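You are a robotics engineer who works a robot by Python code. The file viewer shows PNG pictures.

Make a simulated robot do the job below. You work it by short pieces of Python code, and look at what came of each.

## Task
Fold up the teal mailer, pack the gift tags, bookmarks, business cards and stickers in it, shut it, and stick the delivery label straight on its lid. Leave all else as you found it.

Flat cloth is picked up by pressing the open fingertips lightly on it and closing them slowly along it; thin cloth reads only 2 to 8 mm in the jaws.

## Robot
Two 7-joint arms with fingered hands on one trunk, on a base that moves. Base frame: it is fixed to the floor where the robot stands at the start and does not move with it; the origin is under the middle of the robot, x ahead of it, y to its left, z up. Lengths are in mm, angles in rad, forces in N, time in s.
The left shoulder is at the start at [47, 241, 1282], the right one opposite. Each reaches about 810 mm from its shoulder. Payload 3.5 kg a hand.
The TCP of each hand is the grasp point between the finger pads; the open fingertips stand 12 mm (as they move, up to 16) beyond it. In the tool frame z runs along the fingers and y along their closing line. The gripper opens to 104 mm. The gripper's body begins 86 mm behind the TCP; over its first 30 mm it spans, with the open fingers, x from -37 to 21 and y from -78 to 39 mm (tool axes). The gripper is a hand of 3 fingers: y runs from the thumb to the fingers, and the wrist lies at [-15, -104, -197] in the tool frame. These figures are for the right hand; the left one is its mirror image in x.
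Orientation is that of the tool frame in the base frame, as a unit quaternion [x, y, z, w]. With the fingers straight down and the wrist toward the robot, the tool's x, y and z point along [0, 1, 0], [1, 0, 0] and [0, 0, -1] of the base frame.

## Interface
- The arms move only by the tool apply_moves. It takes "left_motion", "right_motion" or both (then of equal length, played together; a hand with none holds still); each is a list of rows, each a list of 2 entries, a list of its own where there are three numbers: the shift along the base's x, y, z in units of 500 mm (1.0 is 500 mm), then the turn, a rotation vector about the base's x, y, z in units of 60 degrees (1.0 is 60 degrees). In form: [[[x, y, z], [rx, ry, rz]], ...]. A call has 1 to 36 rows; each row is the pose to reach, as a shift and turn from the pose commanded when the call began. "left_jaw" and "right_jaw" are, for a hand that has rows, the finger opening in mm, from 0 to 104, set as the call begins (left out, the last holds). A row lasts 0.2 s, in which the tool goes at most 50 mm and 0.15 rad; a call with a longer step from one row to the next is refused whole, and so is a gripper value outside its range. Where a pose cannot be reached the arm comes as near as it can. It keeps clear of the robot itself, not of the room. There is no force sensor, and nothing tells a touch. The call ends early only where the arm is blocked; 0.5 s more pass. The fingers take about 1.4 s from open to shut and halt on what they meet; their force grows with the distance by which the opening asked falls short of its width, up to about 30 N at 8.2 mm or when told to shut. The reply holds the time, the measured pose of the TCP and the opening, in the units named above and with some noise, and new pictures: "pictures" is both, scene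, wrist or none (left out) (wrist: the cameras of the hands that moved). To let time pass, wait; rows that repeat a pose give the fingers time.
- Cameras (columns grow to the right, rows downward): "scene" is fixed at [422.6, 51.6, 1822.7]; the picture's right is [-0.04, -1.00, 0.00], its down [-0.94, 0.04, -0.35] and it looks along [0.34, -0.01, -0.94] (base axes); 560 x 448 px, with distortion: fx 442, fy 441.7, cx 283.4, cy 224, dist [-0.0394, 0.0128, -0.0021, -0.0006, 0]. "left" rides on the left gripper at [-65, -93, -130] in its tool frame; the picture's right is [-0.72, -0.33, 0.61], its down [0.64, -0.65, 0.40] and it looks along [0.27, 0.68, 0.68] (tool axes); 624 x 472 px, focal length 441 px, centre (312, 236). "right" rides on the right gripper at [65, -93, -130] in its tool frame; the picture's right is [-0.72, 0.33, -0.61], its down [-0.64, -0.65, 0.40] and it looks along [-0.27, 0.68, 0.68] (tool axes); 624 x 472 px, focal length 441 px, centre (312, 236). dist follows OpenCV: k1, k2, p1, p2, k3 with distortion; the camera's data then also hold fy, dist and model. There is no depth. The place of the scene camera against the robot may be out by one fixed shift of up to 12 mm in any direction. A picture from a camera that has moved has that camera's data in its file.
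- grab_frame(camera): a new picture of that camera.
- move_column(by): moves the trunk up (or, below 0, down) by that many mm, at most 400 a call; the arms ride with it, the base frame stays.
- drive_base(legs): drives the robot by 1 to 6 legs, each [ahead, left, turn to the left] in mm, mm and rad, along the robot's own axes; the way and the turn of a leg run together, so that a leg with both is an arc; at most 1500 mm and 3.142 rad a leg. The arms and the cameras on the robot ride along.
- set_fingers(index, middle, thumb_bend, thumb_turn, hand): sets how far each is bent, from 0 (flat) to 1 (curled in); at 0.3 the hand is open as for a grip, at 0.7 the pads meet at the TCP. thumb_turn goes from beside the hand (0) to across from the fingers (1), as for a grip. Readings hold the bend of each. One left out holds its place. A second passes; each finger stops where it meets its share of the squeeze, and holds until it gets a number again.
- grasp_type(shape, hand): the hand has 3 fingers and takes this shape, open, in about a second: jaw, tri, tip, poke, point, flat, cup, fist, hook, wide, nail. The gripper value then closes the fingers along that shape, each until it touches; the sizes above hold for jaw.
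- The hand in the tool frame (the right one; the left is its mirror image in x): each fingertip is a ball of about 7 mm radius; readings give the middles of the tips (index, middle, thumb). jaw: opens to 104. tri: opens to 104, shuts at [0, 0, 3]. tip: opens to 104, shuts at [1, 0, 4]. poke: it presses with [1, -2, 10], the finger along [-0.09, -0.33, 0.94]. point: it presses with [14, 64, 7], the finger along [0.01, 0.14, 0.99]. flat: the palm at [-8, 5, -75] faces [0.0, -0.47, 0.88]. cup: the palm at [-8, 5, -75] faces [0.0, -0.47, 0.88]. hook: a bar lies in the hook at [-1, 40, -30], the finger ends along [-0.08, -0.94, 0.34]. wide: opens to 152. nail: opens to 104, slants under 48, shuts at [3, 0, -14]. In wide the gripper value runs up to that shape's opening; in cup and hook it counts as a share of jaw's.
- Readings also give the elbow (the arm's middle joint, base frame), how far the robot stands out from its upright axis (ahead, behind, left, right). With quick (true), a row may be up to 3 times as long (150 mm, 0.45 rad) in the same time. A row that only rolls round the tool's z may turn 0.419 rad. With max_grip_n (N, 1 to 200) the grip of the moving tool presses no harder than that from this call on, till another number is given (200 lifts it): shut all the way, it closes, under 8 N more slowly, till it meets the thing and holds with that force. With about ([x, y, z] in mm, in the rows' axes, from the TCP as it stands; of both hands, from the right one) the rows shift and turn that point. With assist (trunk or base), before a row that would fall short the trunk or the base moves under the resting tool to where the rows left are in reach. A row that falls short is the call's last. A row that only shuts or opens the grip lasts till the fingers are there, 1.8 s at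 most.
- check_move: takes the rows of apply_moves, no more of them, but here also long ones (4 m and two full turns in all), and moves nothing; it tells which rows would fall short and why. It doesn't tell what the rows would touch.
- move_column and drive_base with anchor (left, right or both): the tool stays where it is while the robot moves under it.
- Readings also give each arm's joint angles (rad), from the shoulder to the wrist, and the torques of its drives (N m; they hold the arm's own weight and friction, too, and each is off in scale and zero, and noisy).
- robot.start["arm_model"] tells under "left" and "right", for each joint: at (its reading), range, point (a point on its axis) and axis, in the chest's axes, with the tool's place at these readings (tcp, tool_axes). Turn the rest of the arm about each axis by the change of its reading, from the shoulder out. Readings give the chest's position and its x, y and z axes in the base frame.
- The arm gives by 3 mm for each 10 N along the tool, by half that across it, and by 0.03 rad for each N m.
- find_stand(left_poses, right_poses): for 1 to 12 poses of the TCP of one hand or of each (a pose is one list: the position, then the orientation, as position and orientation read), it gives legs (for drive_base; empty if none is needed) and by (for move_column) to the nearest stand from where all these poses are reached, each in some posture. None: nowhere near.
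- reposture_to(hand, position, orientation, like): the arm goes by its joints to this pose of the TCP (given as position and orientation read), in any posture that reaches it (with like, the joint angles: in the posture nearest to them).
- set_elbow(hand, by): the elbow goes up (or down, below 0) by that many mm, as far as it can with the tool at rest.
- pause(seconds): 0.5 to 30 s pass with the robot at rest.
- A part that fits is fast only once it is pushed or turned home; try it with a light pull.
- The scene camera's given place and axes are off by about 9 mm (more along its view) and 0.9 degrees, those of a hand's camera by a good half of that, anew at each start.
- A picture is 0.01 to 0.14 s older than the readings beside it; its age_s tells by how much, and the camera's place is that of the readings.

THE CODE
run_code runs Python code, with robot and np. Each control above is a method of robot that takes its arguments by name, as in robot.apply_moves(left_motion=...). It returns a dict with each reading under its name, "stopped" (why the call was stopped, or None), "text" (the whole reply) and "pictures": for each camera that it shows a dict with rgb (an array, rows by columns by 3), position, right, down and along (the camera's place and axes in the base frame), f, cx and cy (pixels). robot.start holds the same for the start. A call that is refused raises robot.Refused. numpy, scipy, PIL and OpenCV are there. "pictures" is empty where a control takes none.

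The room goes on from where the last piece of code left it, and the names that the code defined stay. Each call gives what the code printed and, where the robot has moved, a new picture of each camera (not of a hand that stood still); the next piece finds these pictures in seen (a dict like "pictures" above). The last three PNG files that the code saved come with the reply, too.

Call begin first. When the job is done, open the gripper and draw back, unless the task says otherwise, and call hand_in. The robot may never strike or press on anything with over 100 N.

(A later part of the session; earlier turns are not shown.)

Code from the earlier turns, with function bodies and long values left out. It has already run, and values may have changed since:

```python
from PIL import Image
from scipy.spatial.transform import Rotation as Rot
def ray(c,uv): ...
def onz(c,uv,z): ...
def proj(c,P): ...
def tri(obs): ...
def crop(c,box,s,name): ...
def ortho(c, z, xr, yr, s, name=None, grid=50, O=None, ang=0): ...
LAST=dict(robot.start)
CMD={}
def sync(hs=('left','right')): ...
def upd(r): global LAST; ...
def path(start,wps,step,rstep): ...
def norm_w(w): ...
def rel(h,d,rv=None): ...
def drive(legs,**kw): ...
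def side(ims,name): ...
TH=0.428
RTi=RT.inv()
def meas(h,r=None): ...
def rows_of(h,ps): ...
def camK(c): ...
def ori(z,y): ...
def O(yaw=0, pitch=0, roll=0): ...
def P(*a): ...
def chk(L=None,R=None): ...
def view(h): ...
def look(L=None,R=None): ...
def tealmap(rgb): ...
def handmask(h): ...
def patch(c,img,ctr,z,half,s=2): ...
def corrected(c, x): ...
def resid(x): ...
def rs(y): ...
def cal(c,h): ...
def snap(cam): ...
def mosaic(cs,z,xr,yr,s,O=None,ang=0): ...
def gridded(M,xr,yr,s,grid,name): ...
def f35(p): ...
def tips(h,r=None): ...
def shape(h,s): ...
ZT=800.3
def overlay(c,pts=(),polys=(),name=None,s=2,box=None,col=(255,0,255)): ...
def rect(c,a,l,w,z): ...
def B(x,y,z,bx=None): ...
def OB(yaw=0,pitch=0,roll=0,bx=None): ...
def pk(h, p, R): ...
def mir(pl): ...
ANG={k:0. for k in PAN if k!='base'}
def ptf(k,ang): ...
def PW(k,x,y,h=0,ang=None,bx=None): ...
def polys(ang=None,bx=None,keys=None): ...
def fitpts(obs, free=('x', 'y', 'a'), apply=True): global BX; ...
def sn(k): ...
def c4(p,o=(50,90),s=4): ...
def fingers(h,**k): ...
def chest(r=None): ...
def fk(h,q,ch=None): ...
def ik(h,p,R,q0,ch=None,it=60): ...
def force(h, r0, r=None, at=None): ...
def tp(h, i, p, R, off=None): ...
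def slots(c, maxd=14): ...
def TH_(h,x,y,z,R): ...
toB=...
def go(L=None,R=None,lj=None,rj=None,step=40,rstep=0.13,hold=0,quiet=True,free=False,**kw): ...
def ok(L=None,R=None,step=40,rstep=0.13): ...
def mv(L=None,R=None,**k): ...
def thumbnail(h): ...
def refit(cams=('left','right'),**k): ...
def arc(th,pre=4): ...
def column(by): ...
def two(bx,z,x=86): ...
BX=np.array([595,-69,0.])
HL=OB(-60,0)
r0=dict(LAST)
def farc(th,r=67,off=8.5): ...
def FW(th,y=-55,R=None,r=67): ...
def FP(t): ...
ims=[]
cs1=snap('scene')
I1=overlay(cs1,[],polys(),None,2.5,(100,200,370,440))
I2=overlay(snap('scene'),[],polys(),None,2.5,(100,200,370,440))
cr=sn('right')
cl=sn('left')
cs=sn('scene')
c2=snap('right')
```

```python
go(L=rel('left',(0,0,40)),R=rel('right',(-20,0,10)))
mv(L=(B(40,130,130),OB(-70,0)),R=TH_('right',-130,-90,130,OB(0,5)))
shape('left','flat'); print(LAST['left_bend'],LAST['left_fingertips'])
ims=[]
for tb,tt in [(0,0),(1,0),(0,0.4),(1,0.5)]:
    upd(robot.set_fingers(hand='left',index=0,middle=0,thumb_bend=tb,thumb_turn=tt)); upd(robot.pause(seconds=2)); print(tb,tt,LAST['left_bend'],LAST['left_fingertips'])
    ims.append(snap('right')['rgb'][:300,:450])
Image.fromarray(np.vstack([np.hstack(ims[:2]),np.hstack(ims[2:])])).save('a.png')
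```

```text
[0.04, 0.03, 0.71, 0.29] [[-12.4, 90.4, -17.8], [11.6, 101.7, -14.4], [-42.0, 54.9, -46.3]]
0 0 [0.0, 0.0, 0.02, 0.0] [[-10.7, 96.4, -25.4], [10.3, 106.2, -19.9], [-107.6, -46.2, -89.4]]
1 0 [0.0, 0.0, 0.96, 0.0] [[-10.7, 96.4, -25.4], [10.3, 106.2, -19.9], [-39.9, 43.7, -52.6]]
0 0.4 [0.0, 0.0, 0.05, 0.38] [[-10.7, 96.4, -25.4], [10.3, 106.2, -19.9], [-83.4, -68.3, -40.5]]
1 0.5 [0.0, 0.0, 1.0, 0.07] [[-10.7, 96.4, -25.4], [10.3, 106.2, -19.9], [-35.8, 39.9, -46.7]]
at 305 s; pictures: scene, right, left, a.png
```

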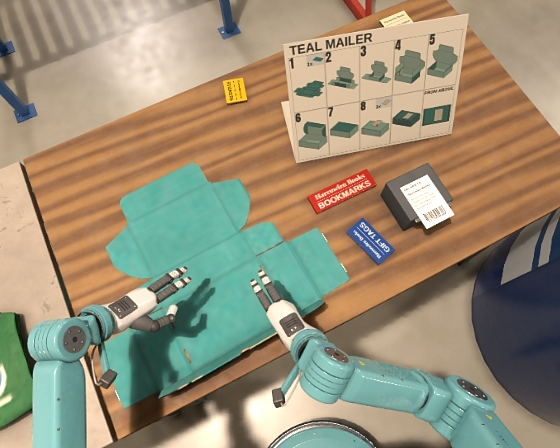

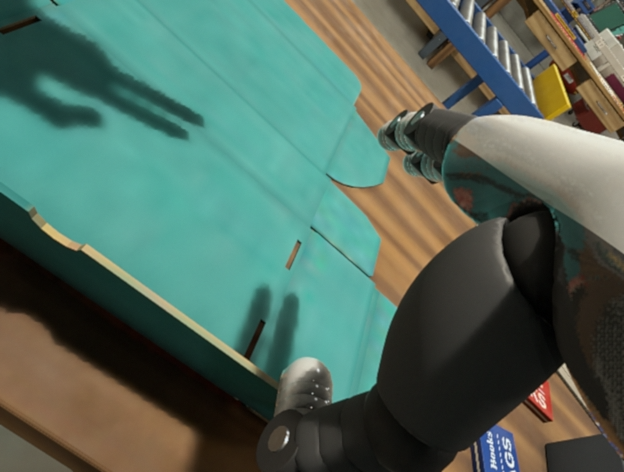

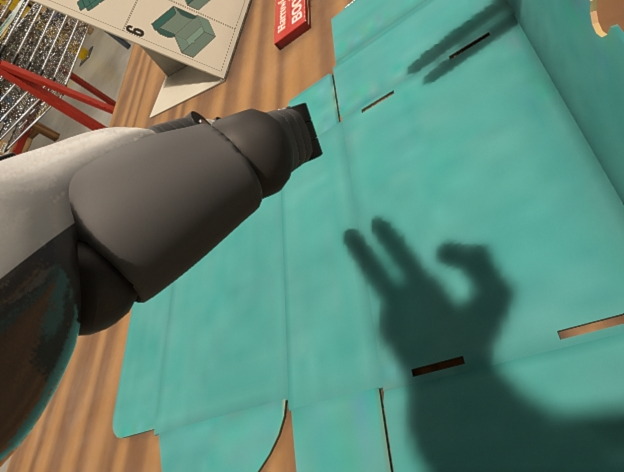

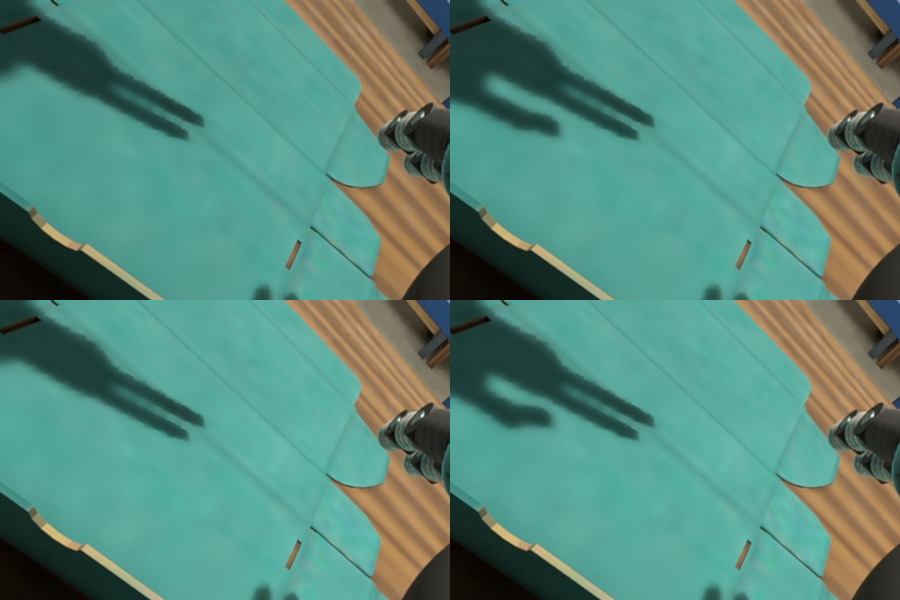

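```python
shape('left','poke'); upd(robot.set_fingers(hand='left',index=0,middle=0)); upd(robot.pause(seconds=4)); print(LAST['left_bend'],LAST['left_fingertips'])
shape('right','jaw'); go(rj=40,max_grip_n=200)
mv(L=(B(0,200,170),OB(-60,0)),R=(B(-90,-40,170),OB(0,5)))
def base():
    x,y,h=LAST['robot x, y, heading']; p=RTi.apply([x,y,0]); return p[0],p[1],np.degrees(h-TH)
def goto(u,v,hd,**k):
    # rotate then translate in the robot's axes
    u0,v0,h0=base(); legs=[]
    d=Rot.from_euler('z',-h0,degrees=True).apply([u-u0,v-v0,0])
    if np.hypot(*d[:2])>5: legs.append([float(d[0]),float(d[1]),0])
    if abs(hd-h0)>0.7: legs.append([0,0,float(np.radians(hd-h0))])
    if legs: drive(legs,**k)
    print('base uv',np.round(base(),1))
goto(100,0,-20)
column(-40)
print(LAST['left_bend'],LAST['left_fingertips'])
LI=tuple(LAST['left_fingertips'][0])
def LF(x,y,z,R): return tp('left',0,B(x,y,z),R,off=LI)
print(ok(L=[LF(138,230,100,OB(-92,0)),LF(138,230,14,OB(-92,0)),LF(138,100,14,OB(-92,0)),LF(100,100,60,OB(-92,10)),LF(35,100,44,OB(-92,10))]))
print(ok(R=[(B(-98,0,120),OB(0,17)),(B(-98,0,53),OB(0,17)),(B(-50,0,210),OB(0,-8)),(B(-25,-50,100),OB(55,5)),(B(-25,-50,8),OB(55,5))]))
```

```text
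[0.0, 0.0, 1.0, 1.0] [[-12.3, 98.0, -25.4], [10.5, 106.3, -20.1], [-6.4, -2.9, -41.3]]
base [95.4, 37.1, 0.068] [643.0, 240.0, 472.0, 349.0]
base uv [102.2  -5.8 -20.6]
chest [ 144.61  -19.37 1201.7 ]
[0.0, 0.0, 1.0, 1.0] [[-12.3, 98.0, -25.4], [11.6, 105.8, -20.2], [-6.4, -2.9, -41.3]]
True
True
at 320 s; pictures: scene, right, left
```

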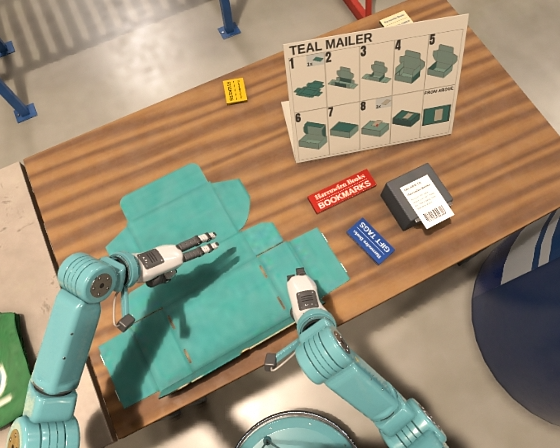

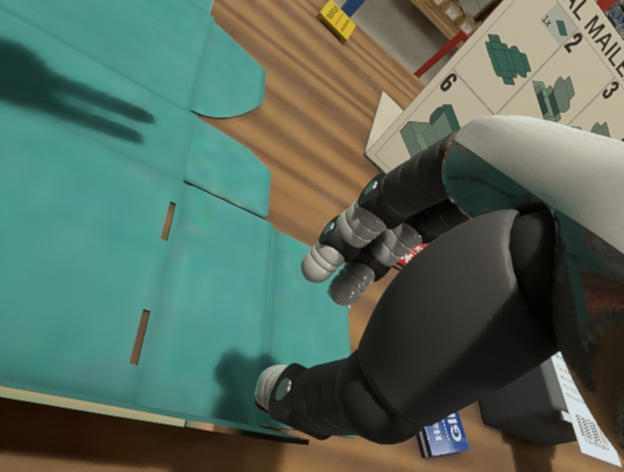

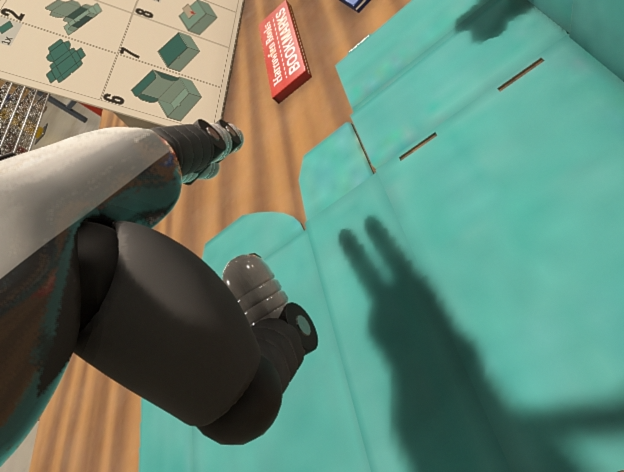

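```python
refit()
mv(L=LF(138,225,70,OB(-92,-3)),R=(B(-116,0,115),OB(0,17)),quiet=False)
go(R=(PW('F',-82-54,0),OB(0,17)),step=15,hold=1,quiet=False)
print(toB(tips('right')[0]),toB(tips('right')[2]))
go(rj=0,max_grip_n=15,quiet=False)
p0=toB(CMD['right'][0])
def lift(a):  # rotate the pinch about the far edge
    t=np.radians(a); d=P(p0[0]-390,0,p0[2]); 
    return (B(390+d[0]*np.cos(t)+d[2]*np.sin(t)+a*0.3,0,-d[0]*np.sin(t)+d[2]*np.cos(t)),OB(0,17-a*1.3))
go(R=[lift(a) for a in np.linspace(0,16,9)[1:]],hold=2,quiet=False)
```

```text
{'x': np.float64(603.0), 'y': np.float64(-72.4), 'a': np.float64(2.7)} res [1.4 0.8 1.2 0.8]
 left at [741.16 260.7  848.  ] err [-0.19  2.5  -2.06] rot err [-0.01  0.    0.  ] w 85.4
 right at [486.83 -78.98 914.9 ] err [-0.31 -1.13 -0.4 ] rot err [-0.    0.   -0.01] w 38.5
 right at [505.27 -77.83 853.3 ] err [-0.28 -0.85  0.29] rot err [-0.    0.   -0.01] w 38.5
[-70.74   4.84  56.95] [-123.29   -0.22   42.36]
 right at [505.18 -77.79 853.7 ] err [-0.37 -0.81  0.69] rot err [-0.    0.   -0.01] w 0.0
 right at [543.49 -75.49 983.8 ] err [-0.23 -0.3  -1.56] rot err [-0. -0. -0.] w 0.0
at 329 s; pictures: scene, right, left
```

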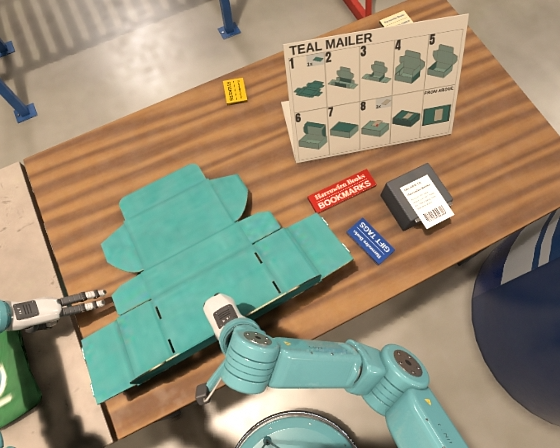

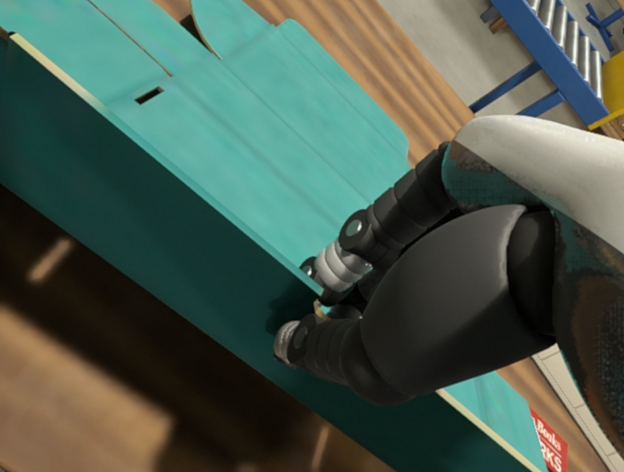

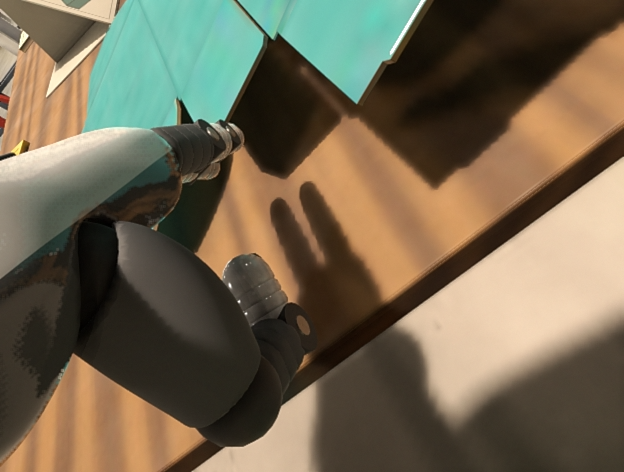

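```python
cl,cs,cr=sn('left'),sn('scene'),sn('right')
crop(cs,(80,230,200,350),6,'a.png')
for a,b in [((267,39),(119,311)),((360,104),(82,341)),((178,98),(145,273))]:
    X,e=tri([(cl,a),(cs,b)]); print(toB(X),e)
print(toB(onz(cl,(268,62),ZT)))
```

```text
[ 95.95 196.52  76.43] [4.8, 4.8]
[ 80.99 288.76  79.06] [0.5, 0.5]
[161.57 117.25  54.17] [3.0, 3.0]
[106.93  74.65   0.  ]
at 329 s; pictures: a.png
```

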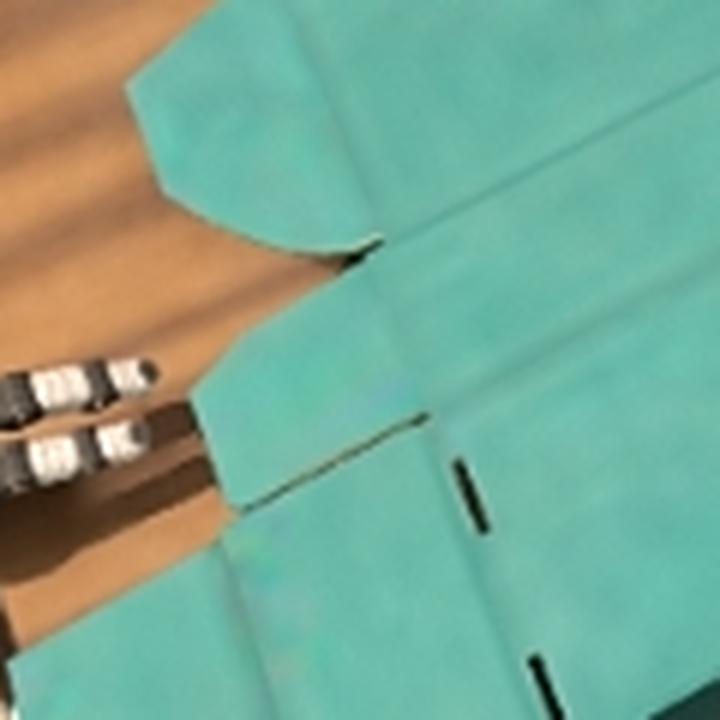

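```python
mv(L=LF(140,220,35,OB(-93,0)))
l0=dict(LAST)
go(L=[LF(140,165,20,OB(-93,2)),LF(140,102,17,OB(-93,5))],step=15,hold=1,quiet=False); print(force('left',l0),LAST['left_fingertips'])
c1=snap('left')
go(R=[lift(a) for a in np.linspace(16,0.4,9)[1:]],hold=1,quiet=False); print(force('left',l0),LAST['left_fingertips'])
go(rj=40,max_grip_n=200)
go(R=(B(-112,0,115),OB(0,10)))
go(rj=0)
HR=OB(55,5)
mv(R=[(B(-50,-30,125),OB(25,5)),(B(-25,-40,110),HR),(B(-25,-40,45),HR)])
Image.fromarray(c1['rgb']).save('a.png')
```

```text
left at [751.28 131.1  784.  ] err [ 0.43 -0.33  0.54] rot err [0.01 0.   0.01] w 84.3
[ 1.67  2.39 -3.43] [[-10.1, 97.3, -24.9], [11.6, 105.5, -18.7], [-6.4, -2.9, -41.3]]
 right at [506.12 -76.46 855.6 ] err [ 0.07  0.5  -0.81] rot err [-0.  0. -0.] w 0.0
[ 0.09  1.58 -3.02] [[-13.7, 102.1, -33.6], [10.0, 107.0, -20.0], [-6.4, -2.9, -41.3]]
at 342 s; pictures: scene, right, left, a.png
```

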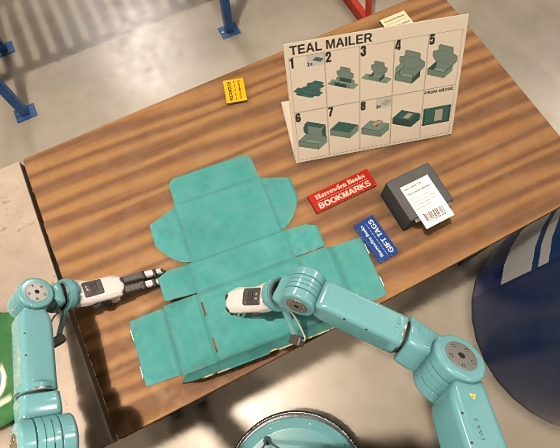

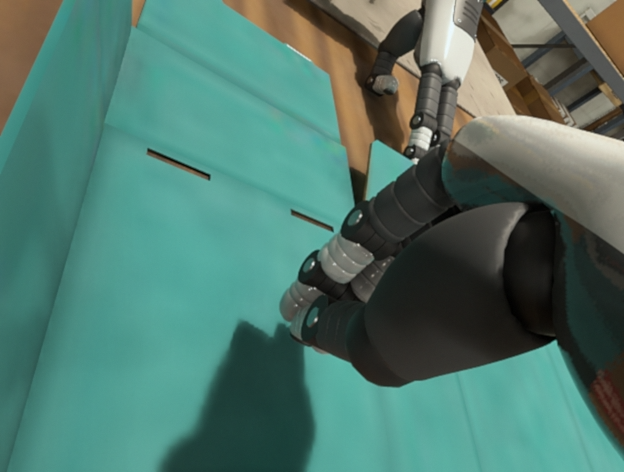

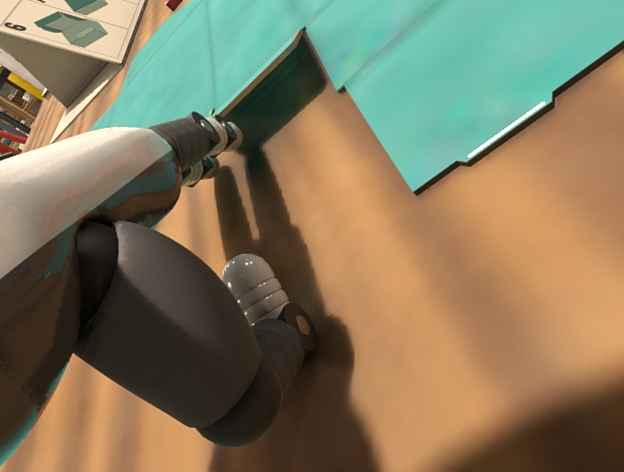

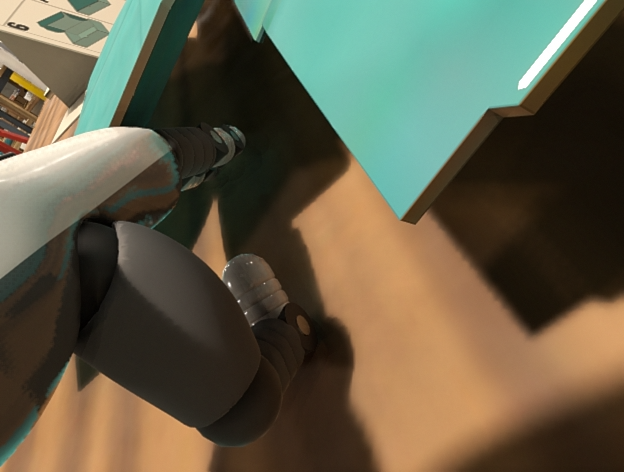

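```python
cl,cs,cr=sn('left'),sn('scene'),sn('right')
fitpts([(cs,(129,322),'Il',76,287.5),(cs,(147,386),'Il',-76,287.5),(cs,(363,236),'Ir',76,-287.5),(cs,(384,293),'Ir',-76,-287.5),(cr,(178,164),'base',-42.5,119.5),(cr,(312,220),'base',42.5,119.5),(cl,(416,194),'Il',76,287.5)])
overlay(cs,[],polys(),'a.png',3.5,(100,140,420,420));
print([toB(t) for t in tips('left')],toB(CMD['right'][0]))
```

```text
{'x': np.float64(580.1), 'y': np.float64(-142.6), 'a': np.float64(-5.9)} res [0.9 0.3 5.4 0.8 3.3 4.5 2.2]
[array([136.41, 191.01,  19.52]), array([162.6 , 185.89,  11.29]), array([133.76, 294.99,  24.04])] [-3.15 28.94 45.  ]
at 342 s; pictures: a.png
```

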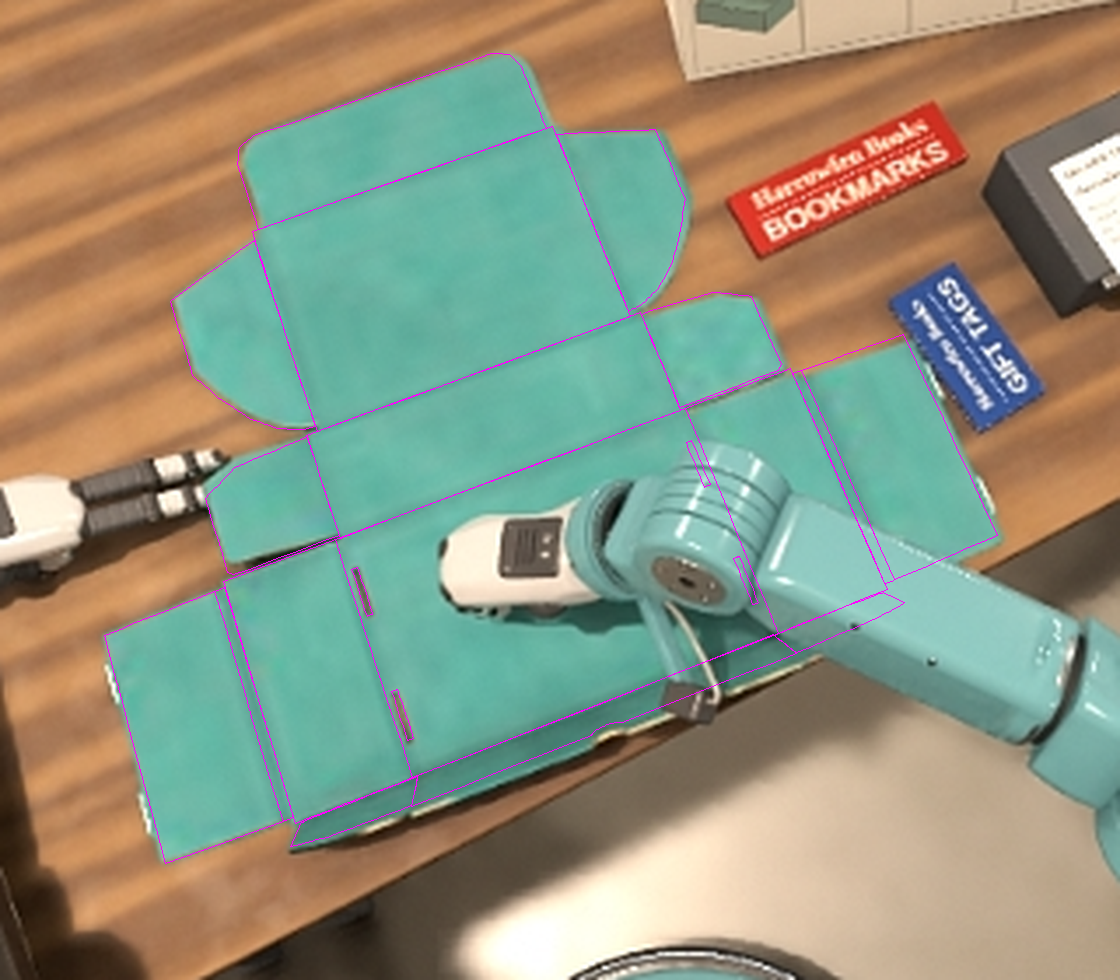

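```python
HR=OB(55,5)
go(R=(B(-25,-20,30),HR)); h0=dict(LAST)
go(R=(B(-25,-20,7),HR),step=8,hold=1); print(force('right',h0))
l0=dict(LAST); ims=[]
for x,y,z,p in [(124,185,15,10),(122,165,14,13),(122,145,14,13),(123,125,15,13)]:
    go(L=LF(x,y,z,OB(-92,p)),step=8,hold=1); print(toB(tips('left')[0]),toB(tips('left')[1]),force('left',l0),toB(tips('right')[0]))
    ims.append(snap('left')['rgb'][:300,100:550])
Image.fromarray(np.vstack([np.hstack(ims[:2]),np.hstack(ims[2:])])).save('a.png')
```

```text
OFF right at [ 553.58 -158.9   813.2 ] err [0.46 1.04 5.9 ] rot err [ 0.01 -0.01  0.  ] w 0.0
[-4.24 -1.56 16.03]
EXTRA {'left hand out of reach, approached as far as the arm can': 'row 3 (row 3: the arm is stretched; short by 5.0 mm and 0.052 rad)'}
left at [750.92 123.8  784.3 ] target [747.46 118.04 773.27] [1.138, 0.457, -0.417, 0.213, 1.424, -1.414, -1.887]
Traceback (most recent call last):
  File "code49", line 7, in <module>
    go(L=LF(x,y,z,OB(-92,p)),step=8,hold=1); print(toB(tips('left')[0]),toB(tips('left')[1]),force('left',l0),toB(tips('right')[0]))
    ~~^^^^^^^^^^^^^^^^^^^^^^^^^^^^^^^^^^^^^
  File "code32", line 23, in go
    sync(Pp.keys()); raise RuntimeError('move ended early')
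                     ^^^^^^^^^^^^^^^^^^^^^^^^^^^^^^^^^^^^^^
RuntimeError: move ended early
at 346 s; pictures: scene, right, left
```

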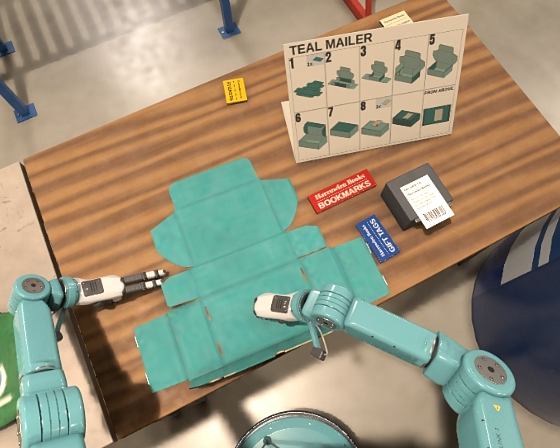

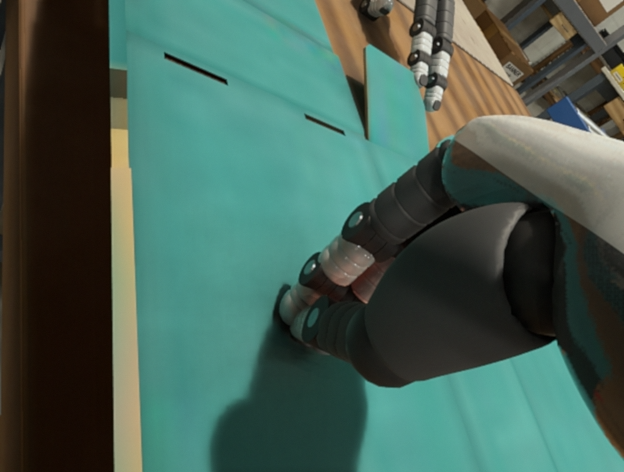

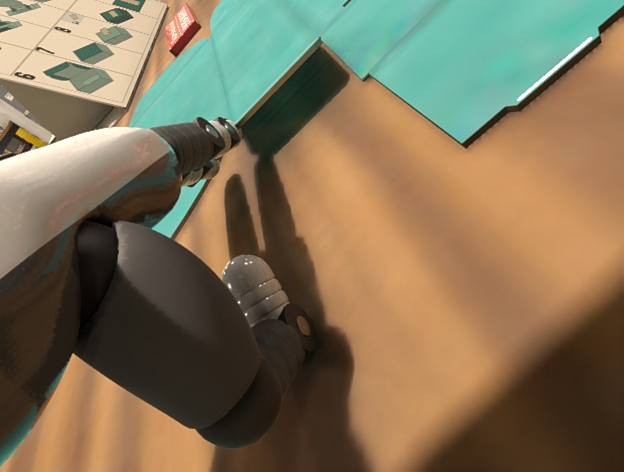

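```python
go(L=rel('left',(-20,30,20)),R=rel('right',(0,0,40)))
mv(L=rel('left',(-70,-10,130)),R=rel('right',(0,-40,130)))
goto(160,-50,-20)
column(-50)
mv(L=LF(100,215,90,OB(-92,0)),R=(B(-10,-60,110),OB(55,-5)))
BX=BX+[-3,-12,0]
refit(maxd=20)
cl,cr,cs=snap('left'),snap('right'),snap('scene')
side([overlay(cl,[],polys(),s=1),overlay(cr,[],polys(),s=1)],'a.png'); overlay(cs,[],polys(),'b.png',3,(100,140,420,420));
```

```text
OFF left at [727.58 149.5  797.1 ] err [-3.34 -4.3  -7.2 ] rot err [ 0.01  0.   -0.02] w 84.6
OFF left at [656.58 141.55 929.3 ] err [-4.34 -2.24 -5.  ] rot err [ 0.01  0.   -0.02] w 84.4
base [163.0, 23.5, 0.071] [527.0, 240.0, 545.0, 439.0]
base uv [158.1 -46.3 -20.5]
chest [ 218.15  -70.17 1153.5 ]
{'x': np.float64(565.2), 'y': np.float64(-149.6), 'a': np.float64(-3.7)} res [0.8 0.3 0.8]
at 353 s; pictures: scene, right, left, a.png, b.png
```

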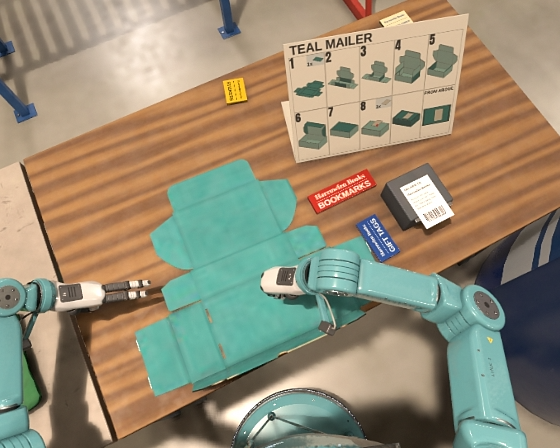

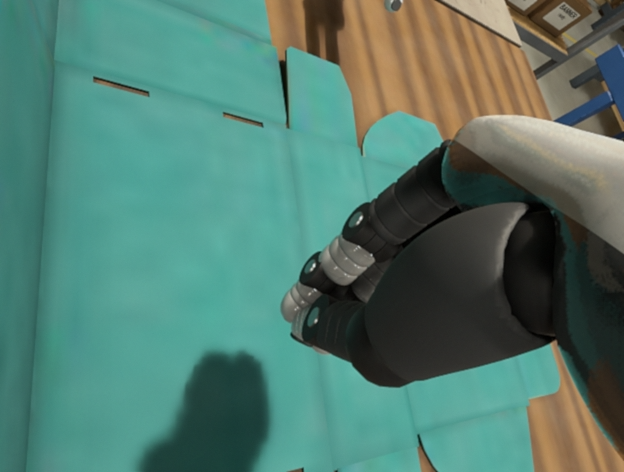

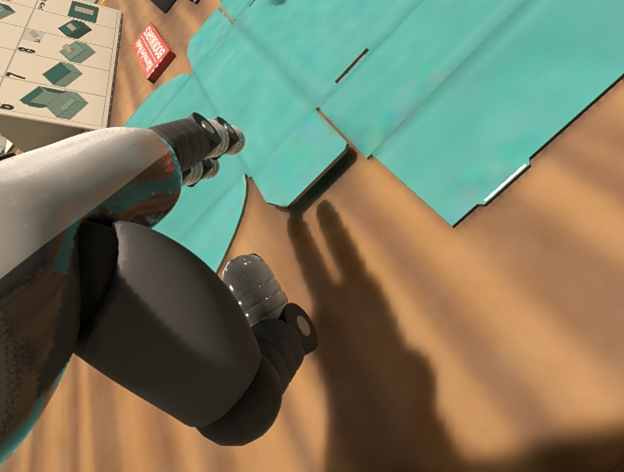

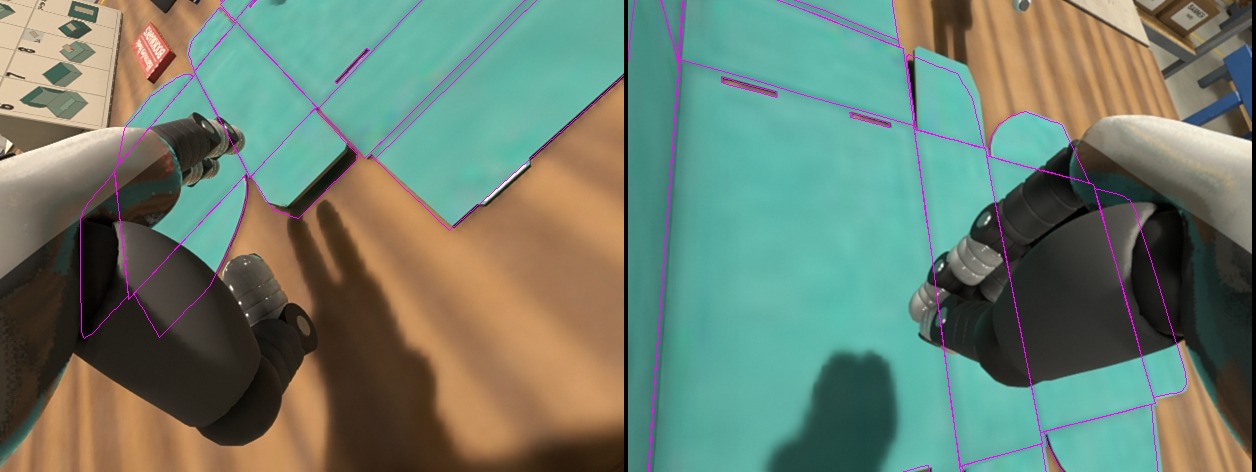

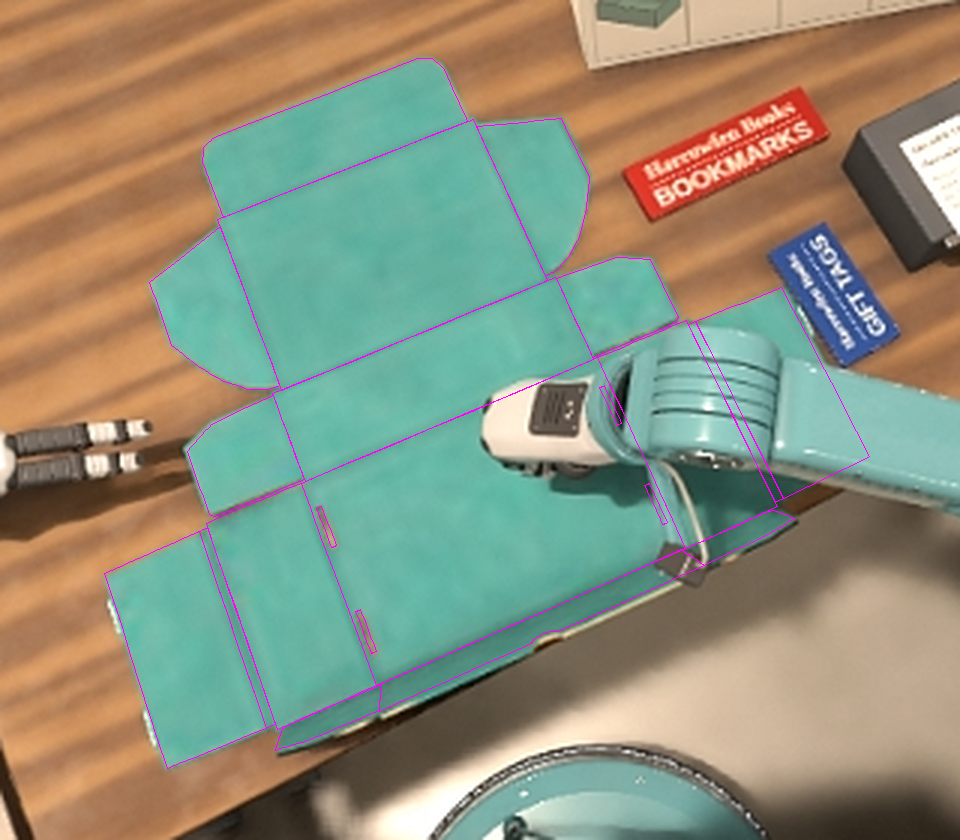

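```python
fitpts([(cl,(348,143),'Kel',87,199.5),(cl,(287,207),'Kel',141,199.5),(cr,(290,47),'Kel',87,199.5),(cr,(339,66),'Kel',141,199.5)],('Kel',))
print(toB(PW('Kel',120,199.5)))
fitpts([(cs,(100+550/3-.5,140+640/3-.5),'F',-156,0),(cs,(100+278/3-.5,140+754/3-.5),'Fel',-141,199.5)],('F',))
print(LAST['left_fingertips'])
LI=tuple(LAST['left_fingertips'][0])
print(ok(L=[LF(118,230,30,OB(-92,10)),LF(118,215,10,OB(-92,13)),LF(120,105,14,OB(-92,13)),LF(135,100,40,OB(-92,13)),LF(100,100,60,OB(-92,13)),LF(35,100,44,OB(-92,13))]))
```

```text
{'Kel': np.float64(9.7)} res [7.  2.5 2.1 1.2]
[120.   198.4   13.98]
{'F': np.float64(70.2)} res [1.4 0.2]
[[-12.3, 97.1, -25.2], [11.2, 107.3, -20.2], [-6.4, -2.9, -41.3]]
True
at 353 s; pictures: scene
```

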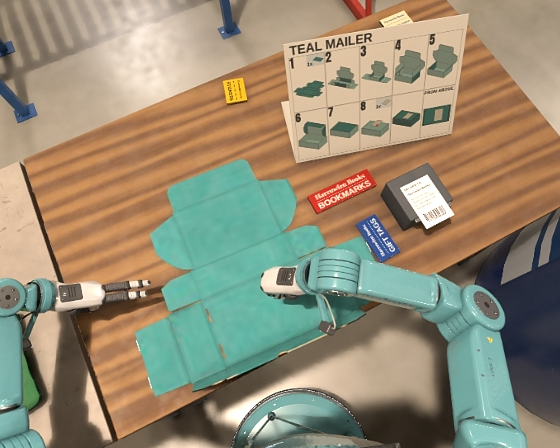

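```python
HR=OB(55,5)
mv(L=LF(110,225,35,OB(-92,0)),R=(B(-25,-20,35),HR),quiet=False); h0=dict(LAST)
go(L=LF(110,225,17,OB(-92,0)),R=(B(-25,-20,7),HR),step=8,hold=1); print(force('right',h0))
l0=dict(LAST); ims=[]
for x,y,z,p in [(110,222,12,0),(110,195,12,0),(113,165,13,1),(116,140,14,2)]:
    go(L=LF(x,y,z,OB(-92,p)),step=8,hold=1); F=force('left',l0); print(toB(tips('left')[0]),toB(tips('left')[1]),F,toB(tips('right')[0]))
    ims.append(snap('left')['rgb'][:300,100:550])
    if np.linalg.norm(F)>12:break
side(ims[:2],'a.png');side(ims[2:],'b.png')
```

```text
left at [710.4  165.58 810.  ] err [-0.8   2.26 -0.1 ] rot err [0.01 0.01 0.  ] w 84.7
 right at [ 537.28 -167.4   833.1 ] err [-1.66  0.53 -2.2 ] rot err [0. 0. 0.] w 0.0
OFF right at [ 539.91 -168.38  813.9 ] err [ 0.97 -0.45  6.6 ] rot err [ 0.01 -0.    0.  ] w 0.0
[-0.77  0.21  9.58]
[111.54 222.32  10.19] [134.53 212.98   4.68] [ 0.11 -0.76  0.97] [-26.47 -13.13  10.34]
[111.07 194.1    9.89] [134.02 184.68   4.38] [-0.73 -1.46  0.91] [-26.52 -13.22  10.34]
[114.9  164.51  10.62] [136.51 150.05   9.74] [-0.6   1.79 -0.71] [-24.24 -12.9    8.14]
[116.56 140.12  10.61] [137.64 127.1    9.39] [-0.99  4.03 -3.55] [-23.89 -15.57  10.45]
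at 362 s; pictures: scene, right, left, a.png, b.png
```

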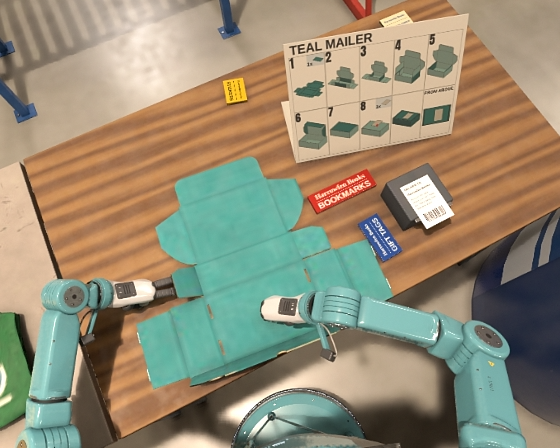

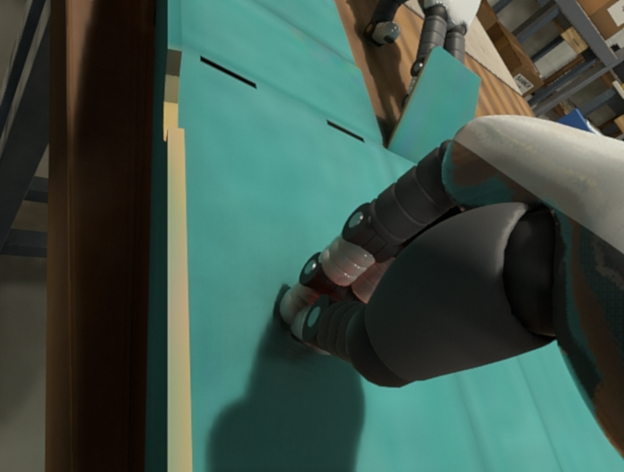

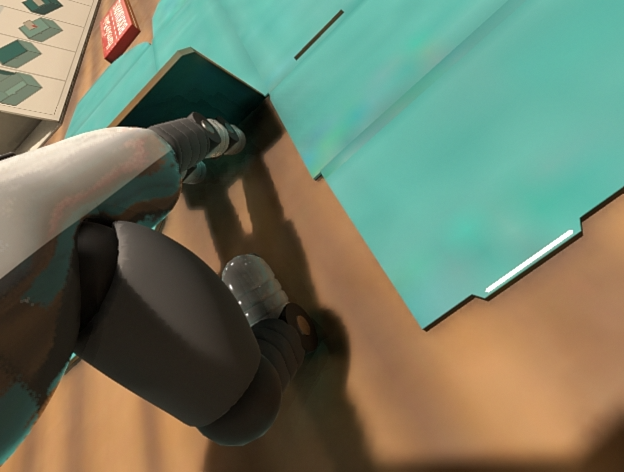

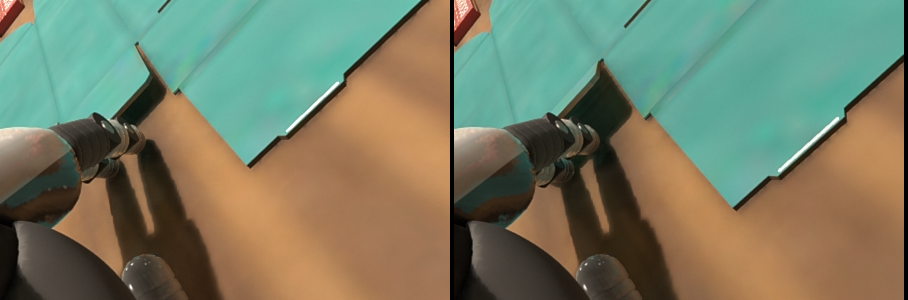

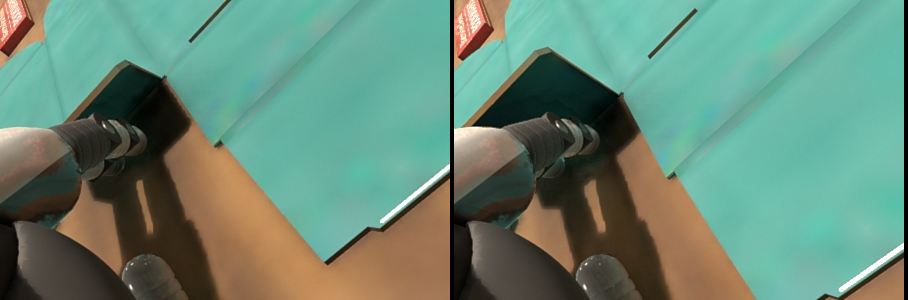

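```python
cl,cs,cr=sn('left'),sn('scene'),sn('right')
o=slots(cl,20)+slots(cr,20)+[(cl,(425,329),'Il',76,287.5)]; fitpts(o)
ANG['Kel']=45; ANG['K']=5
fitpts([(cr,(437,46),'Kel',87,199.5),(cr,(478,76),'Kel',141,199.5),(cl,(190,48),'Kel',86,198),(cs,(156,229),'Wl',287,184),(cs,(297,178),'Wr',287,-184)],('K','Kel'))
print([toB(t) for t in tips('left')])
overlay(cl,tips('left'),polys(),'a.png',3,(100,0,450,260)); overlay(cs,[],polys(),'b.png',3,(100,140,420,420));
```

```text
{'x': np.float64(567.9), 'y': np.float64(-155.9), 'a': np.float64(-5.6)} res [1.  0.3]
{'K': np.float64(2.2), 'Kel': np.float64(50.8)} res [5.4 1.9 4.5 3.2 4.3]
[array([108.39, 150.08,  10.61]), array([129.9 , 137.8 ,   9.39]), array([113.83, 250.56,  24.28])]
at 362 s; pictures: a.png, b.png
```

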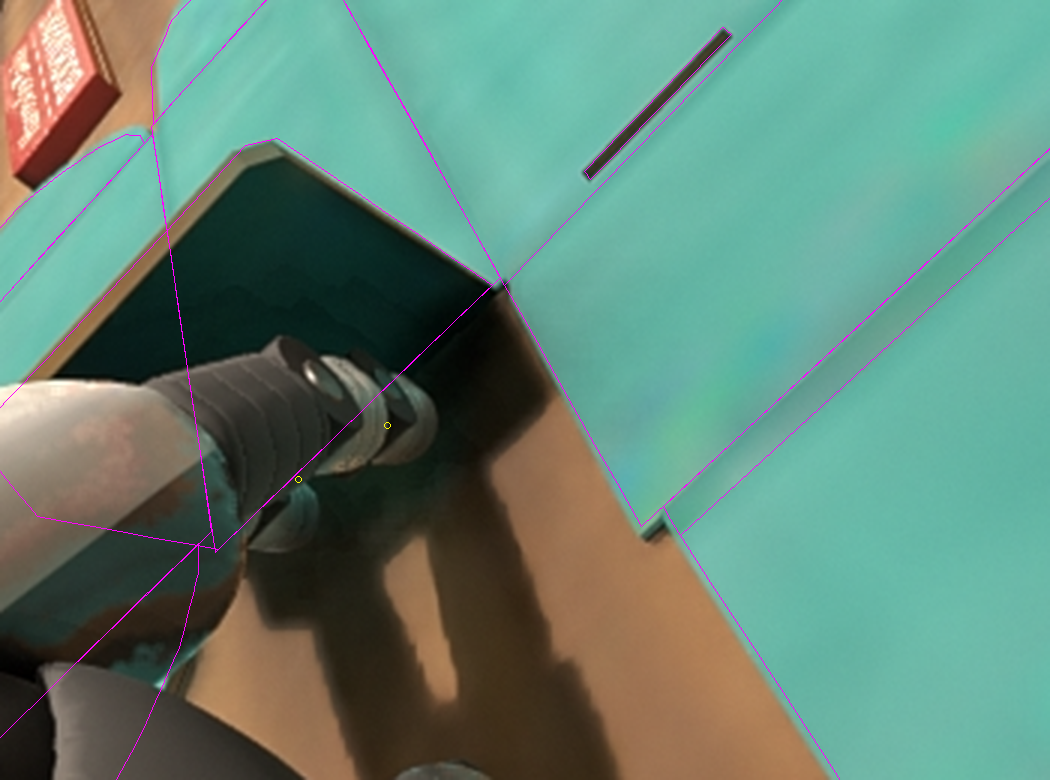

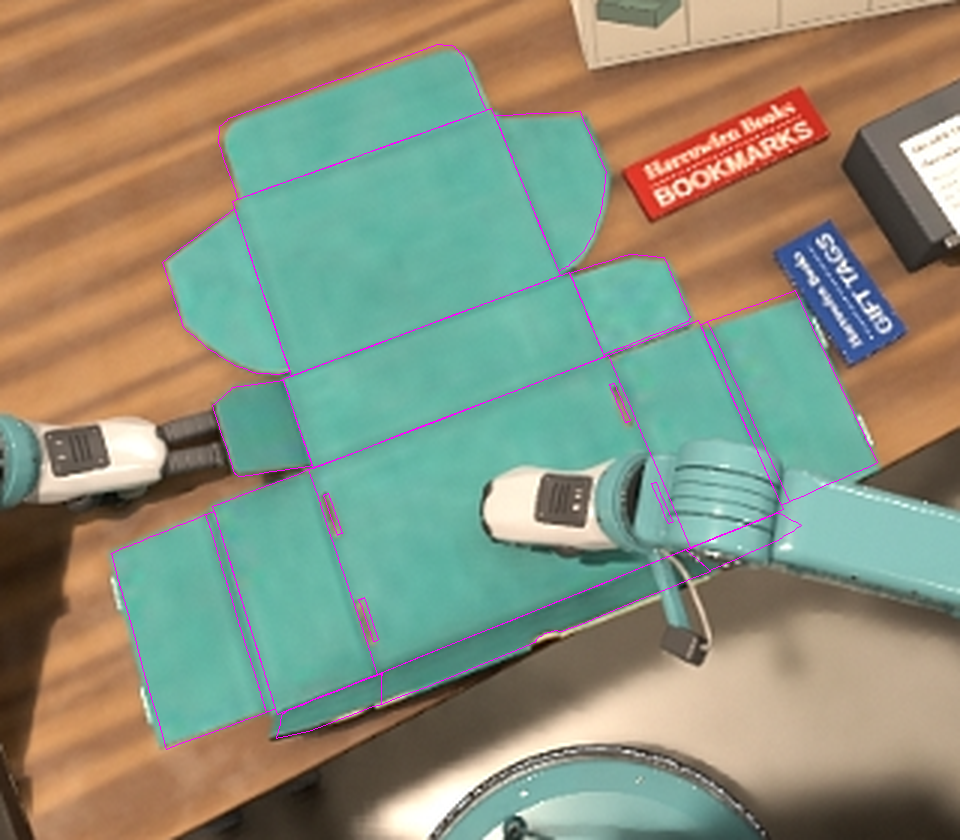

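```python
go(L=rel('left',(0,4,0)))
go(R=rel('right',(0,0,25)))
HR=OB(70,0)
mv(R=(B(45,25,32),HR)); h0=dict(LAST)
go(R=(B(45,25,5),HR),step=8,hold=1); print(force('right',h0))
refit(maxd=20)
LM=(11.2,107.3,-20.2)
def KP_(th,r=55,y=135,n=6,roll=0.75,pitch=3,off=LM,i=1):
    t=np.radians(th); x=82+r*np.cos(t)-n*np.sin(t); z=1+r*np.sin(t)+n*np.cos(t)
    Rk=Rot.from_euler('z',BX[2],degrees=True)*Rot.from_euler('y',-th*roll,degrees=True)*O(-90,pitch)
    return tp('left',i,B(x,y,z),Rk,off=off)
W=[KP_(t) for t in (0,10,20,30,40,50,60,72)]
print(ok(L=W))
l0=dict(LAST); ims=[]
go(L=KP_(0,y=139,n=5),step=8,hold=1)
for a,b in [(0,12),(12,25)]:
    go(L=[KP_(t) for t in np.linspace(a,b,4)[1:]],step=8,hold=1); F=force('left',l0); print(toB(tips('left')[0]),toB(tips('left')[1]),F,toB(tips('right')[0]))
    ims.append(snap('left')['rgb'][:300,100:550])
side(ims,'a.png')
```

```text
OFF right at [ 616.75 -133.2   813.3 ] err [1.65 2.26 8.  ] rot err [ 0.01 -0.01  0.  ] w 0.0
[-2.04 -1.43 18.75]
{'x': np.float64(565.4), 'y': np.float64(-166.9), 'a': np.float64(-6.7)} res [1.3 1.6 1. ]
True
[108.91 146.14  19.16] [123.6  130.22  25.46] [-1.32  2.35  1.53] [41.74 42.72  9.9 ]
[105.68 146.69  23.58] [123.16 134.23  28.39] [-1.73  3.3   2.57] [41.77 42.81  9.9 ]
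at 374 s; pictures: scene, right, left, a.png
```

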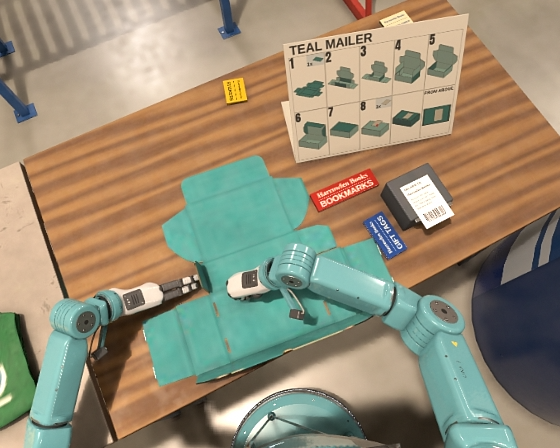

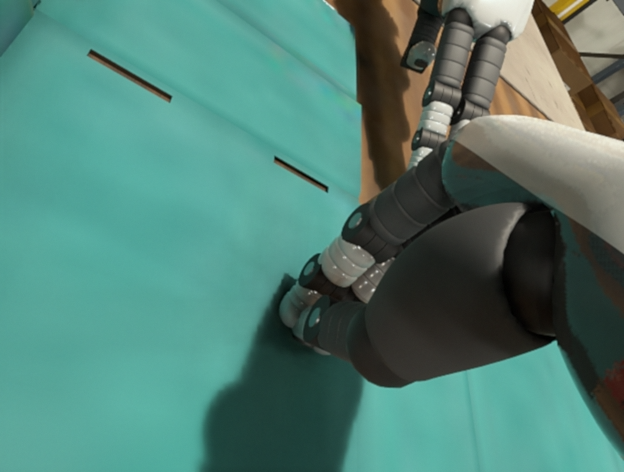

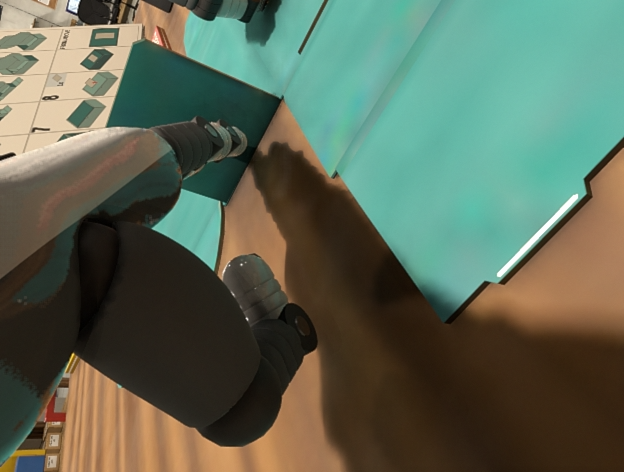

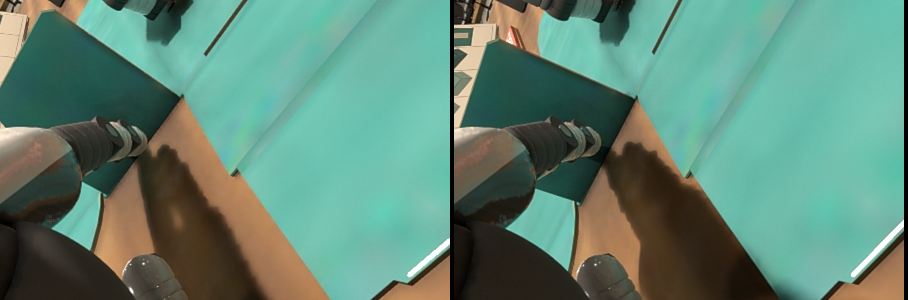

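```python
p,Rc=CMD['left']
go(L=(p+P(0,45,20),Rc))
mv(L=LF(110,200,110,OB(-90,0)))
go(R=rel('right',(0,0,25)))
HR=OB(70,0)
mv(R=(B(30,-40,90),HR))
shape('left','jaw'); go(lj=60,max_grip_n=200)
mv(L=(B(120,160,130),OB(-90,0)))
refit(maxd=20)
cl,cr,cs=snap('left'),snap('right'),snap('scene')
ANG['K']=0;ANG['Kel']=55
side([overlay(cl,[],polys(),s=1),overlay(cr,[],polys(),s=1)],'a.png'); overlay(cs,[],polys(),'b.png',3,(100,140,420,420));
```

```text
{'x': np.float64(563.9), 'y': np.float64(-167.0), 'a': np.float64(-7.4)} res [1.  1.3 0.2]
at 382 s; pictures: scene, right, left, a.png, b.png
```

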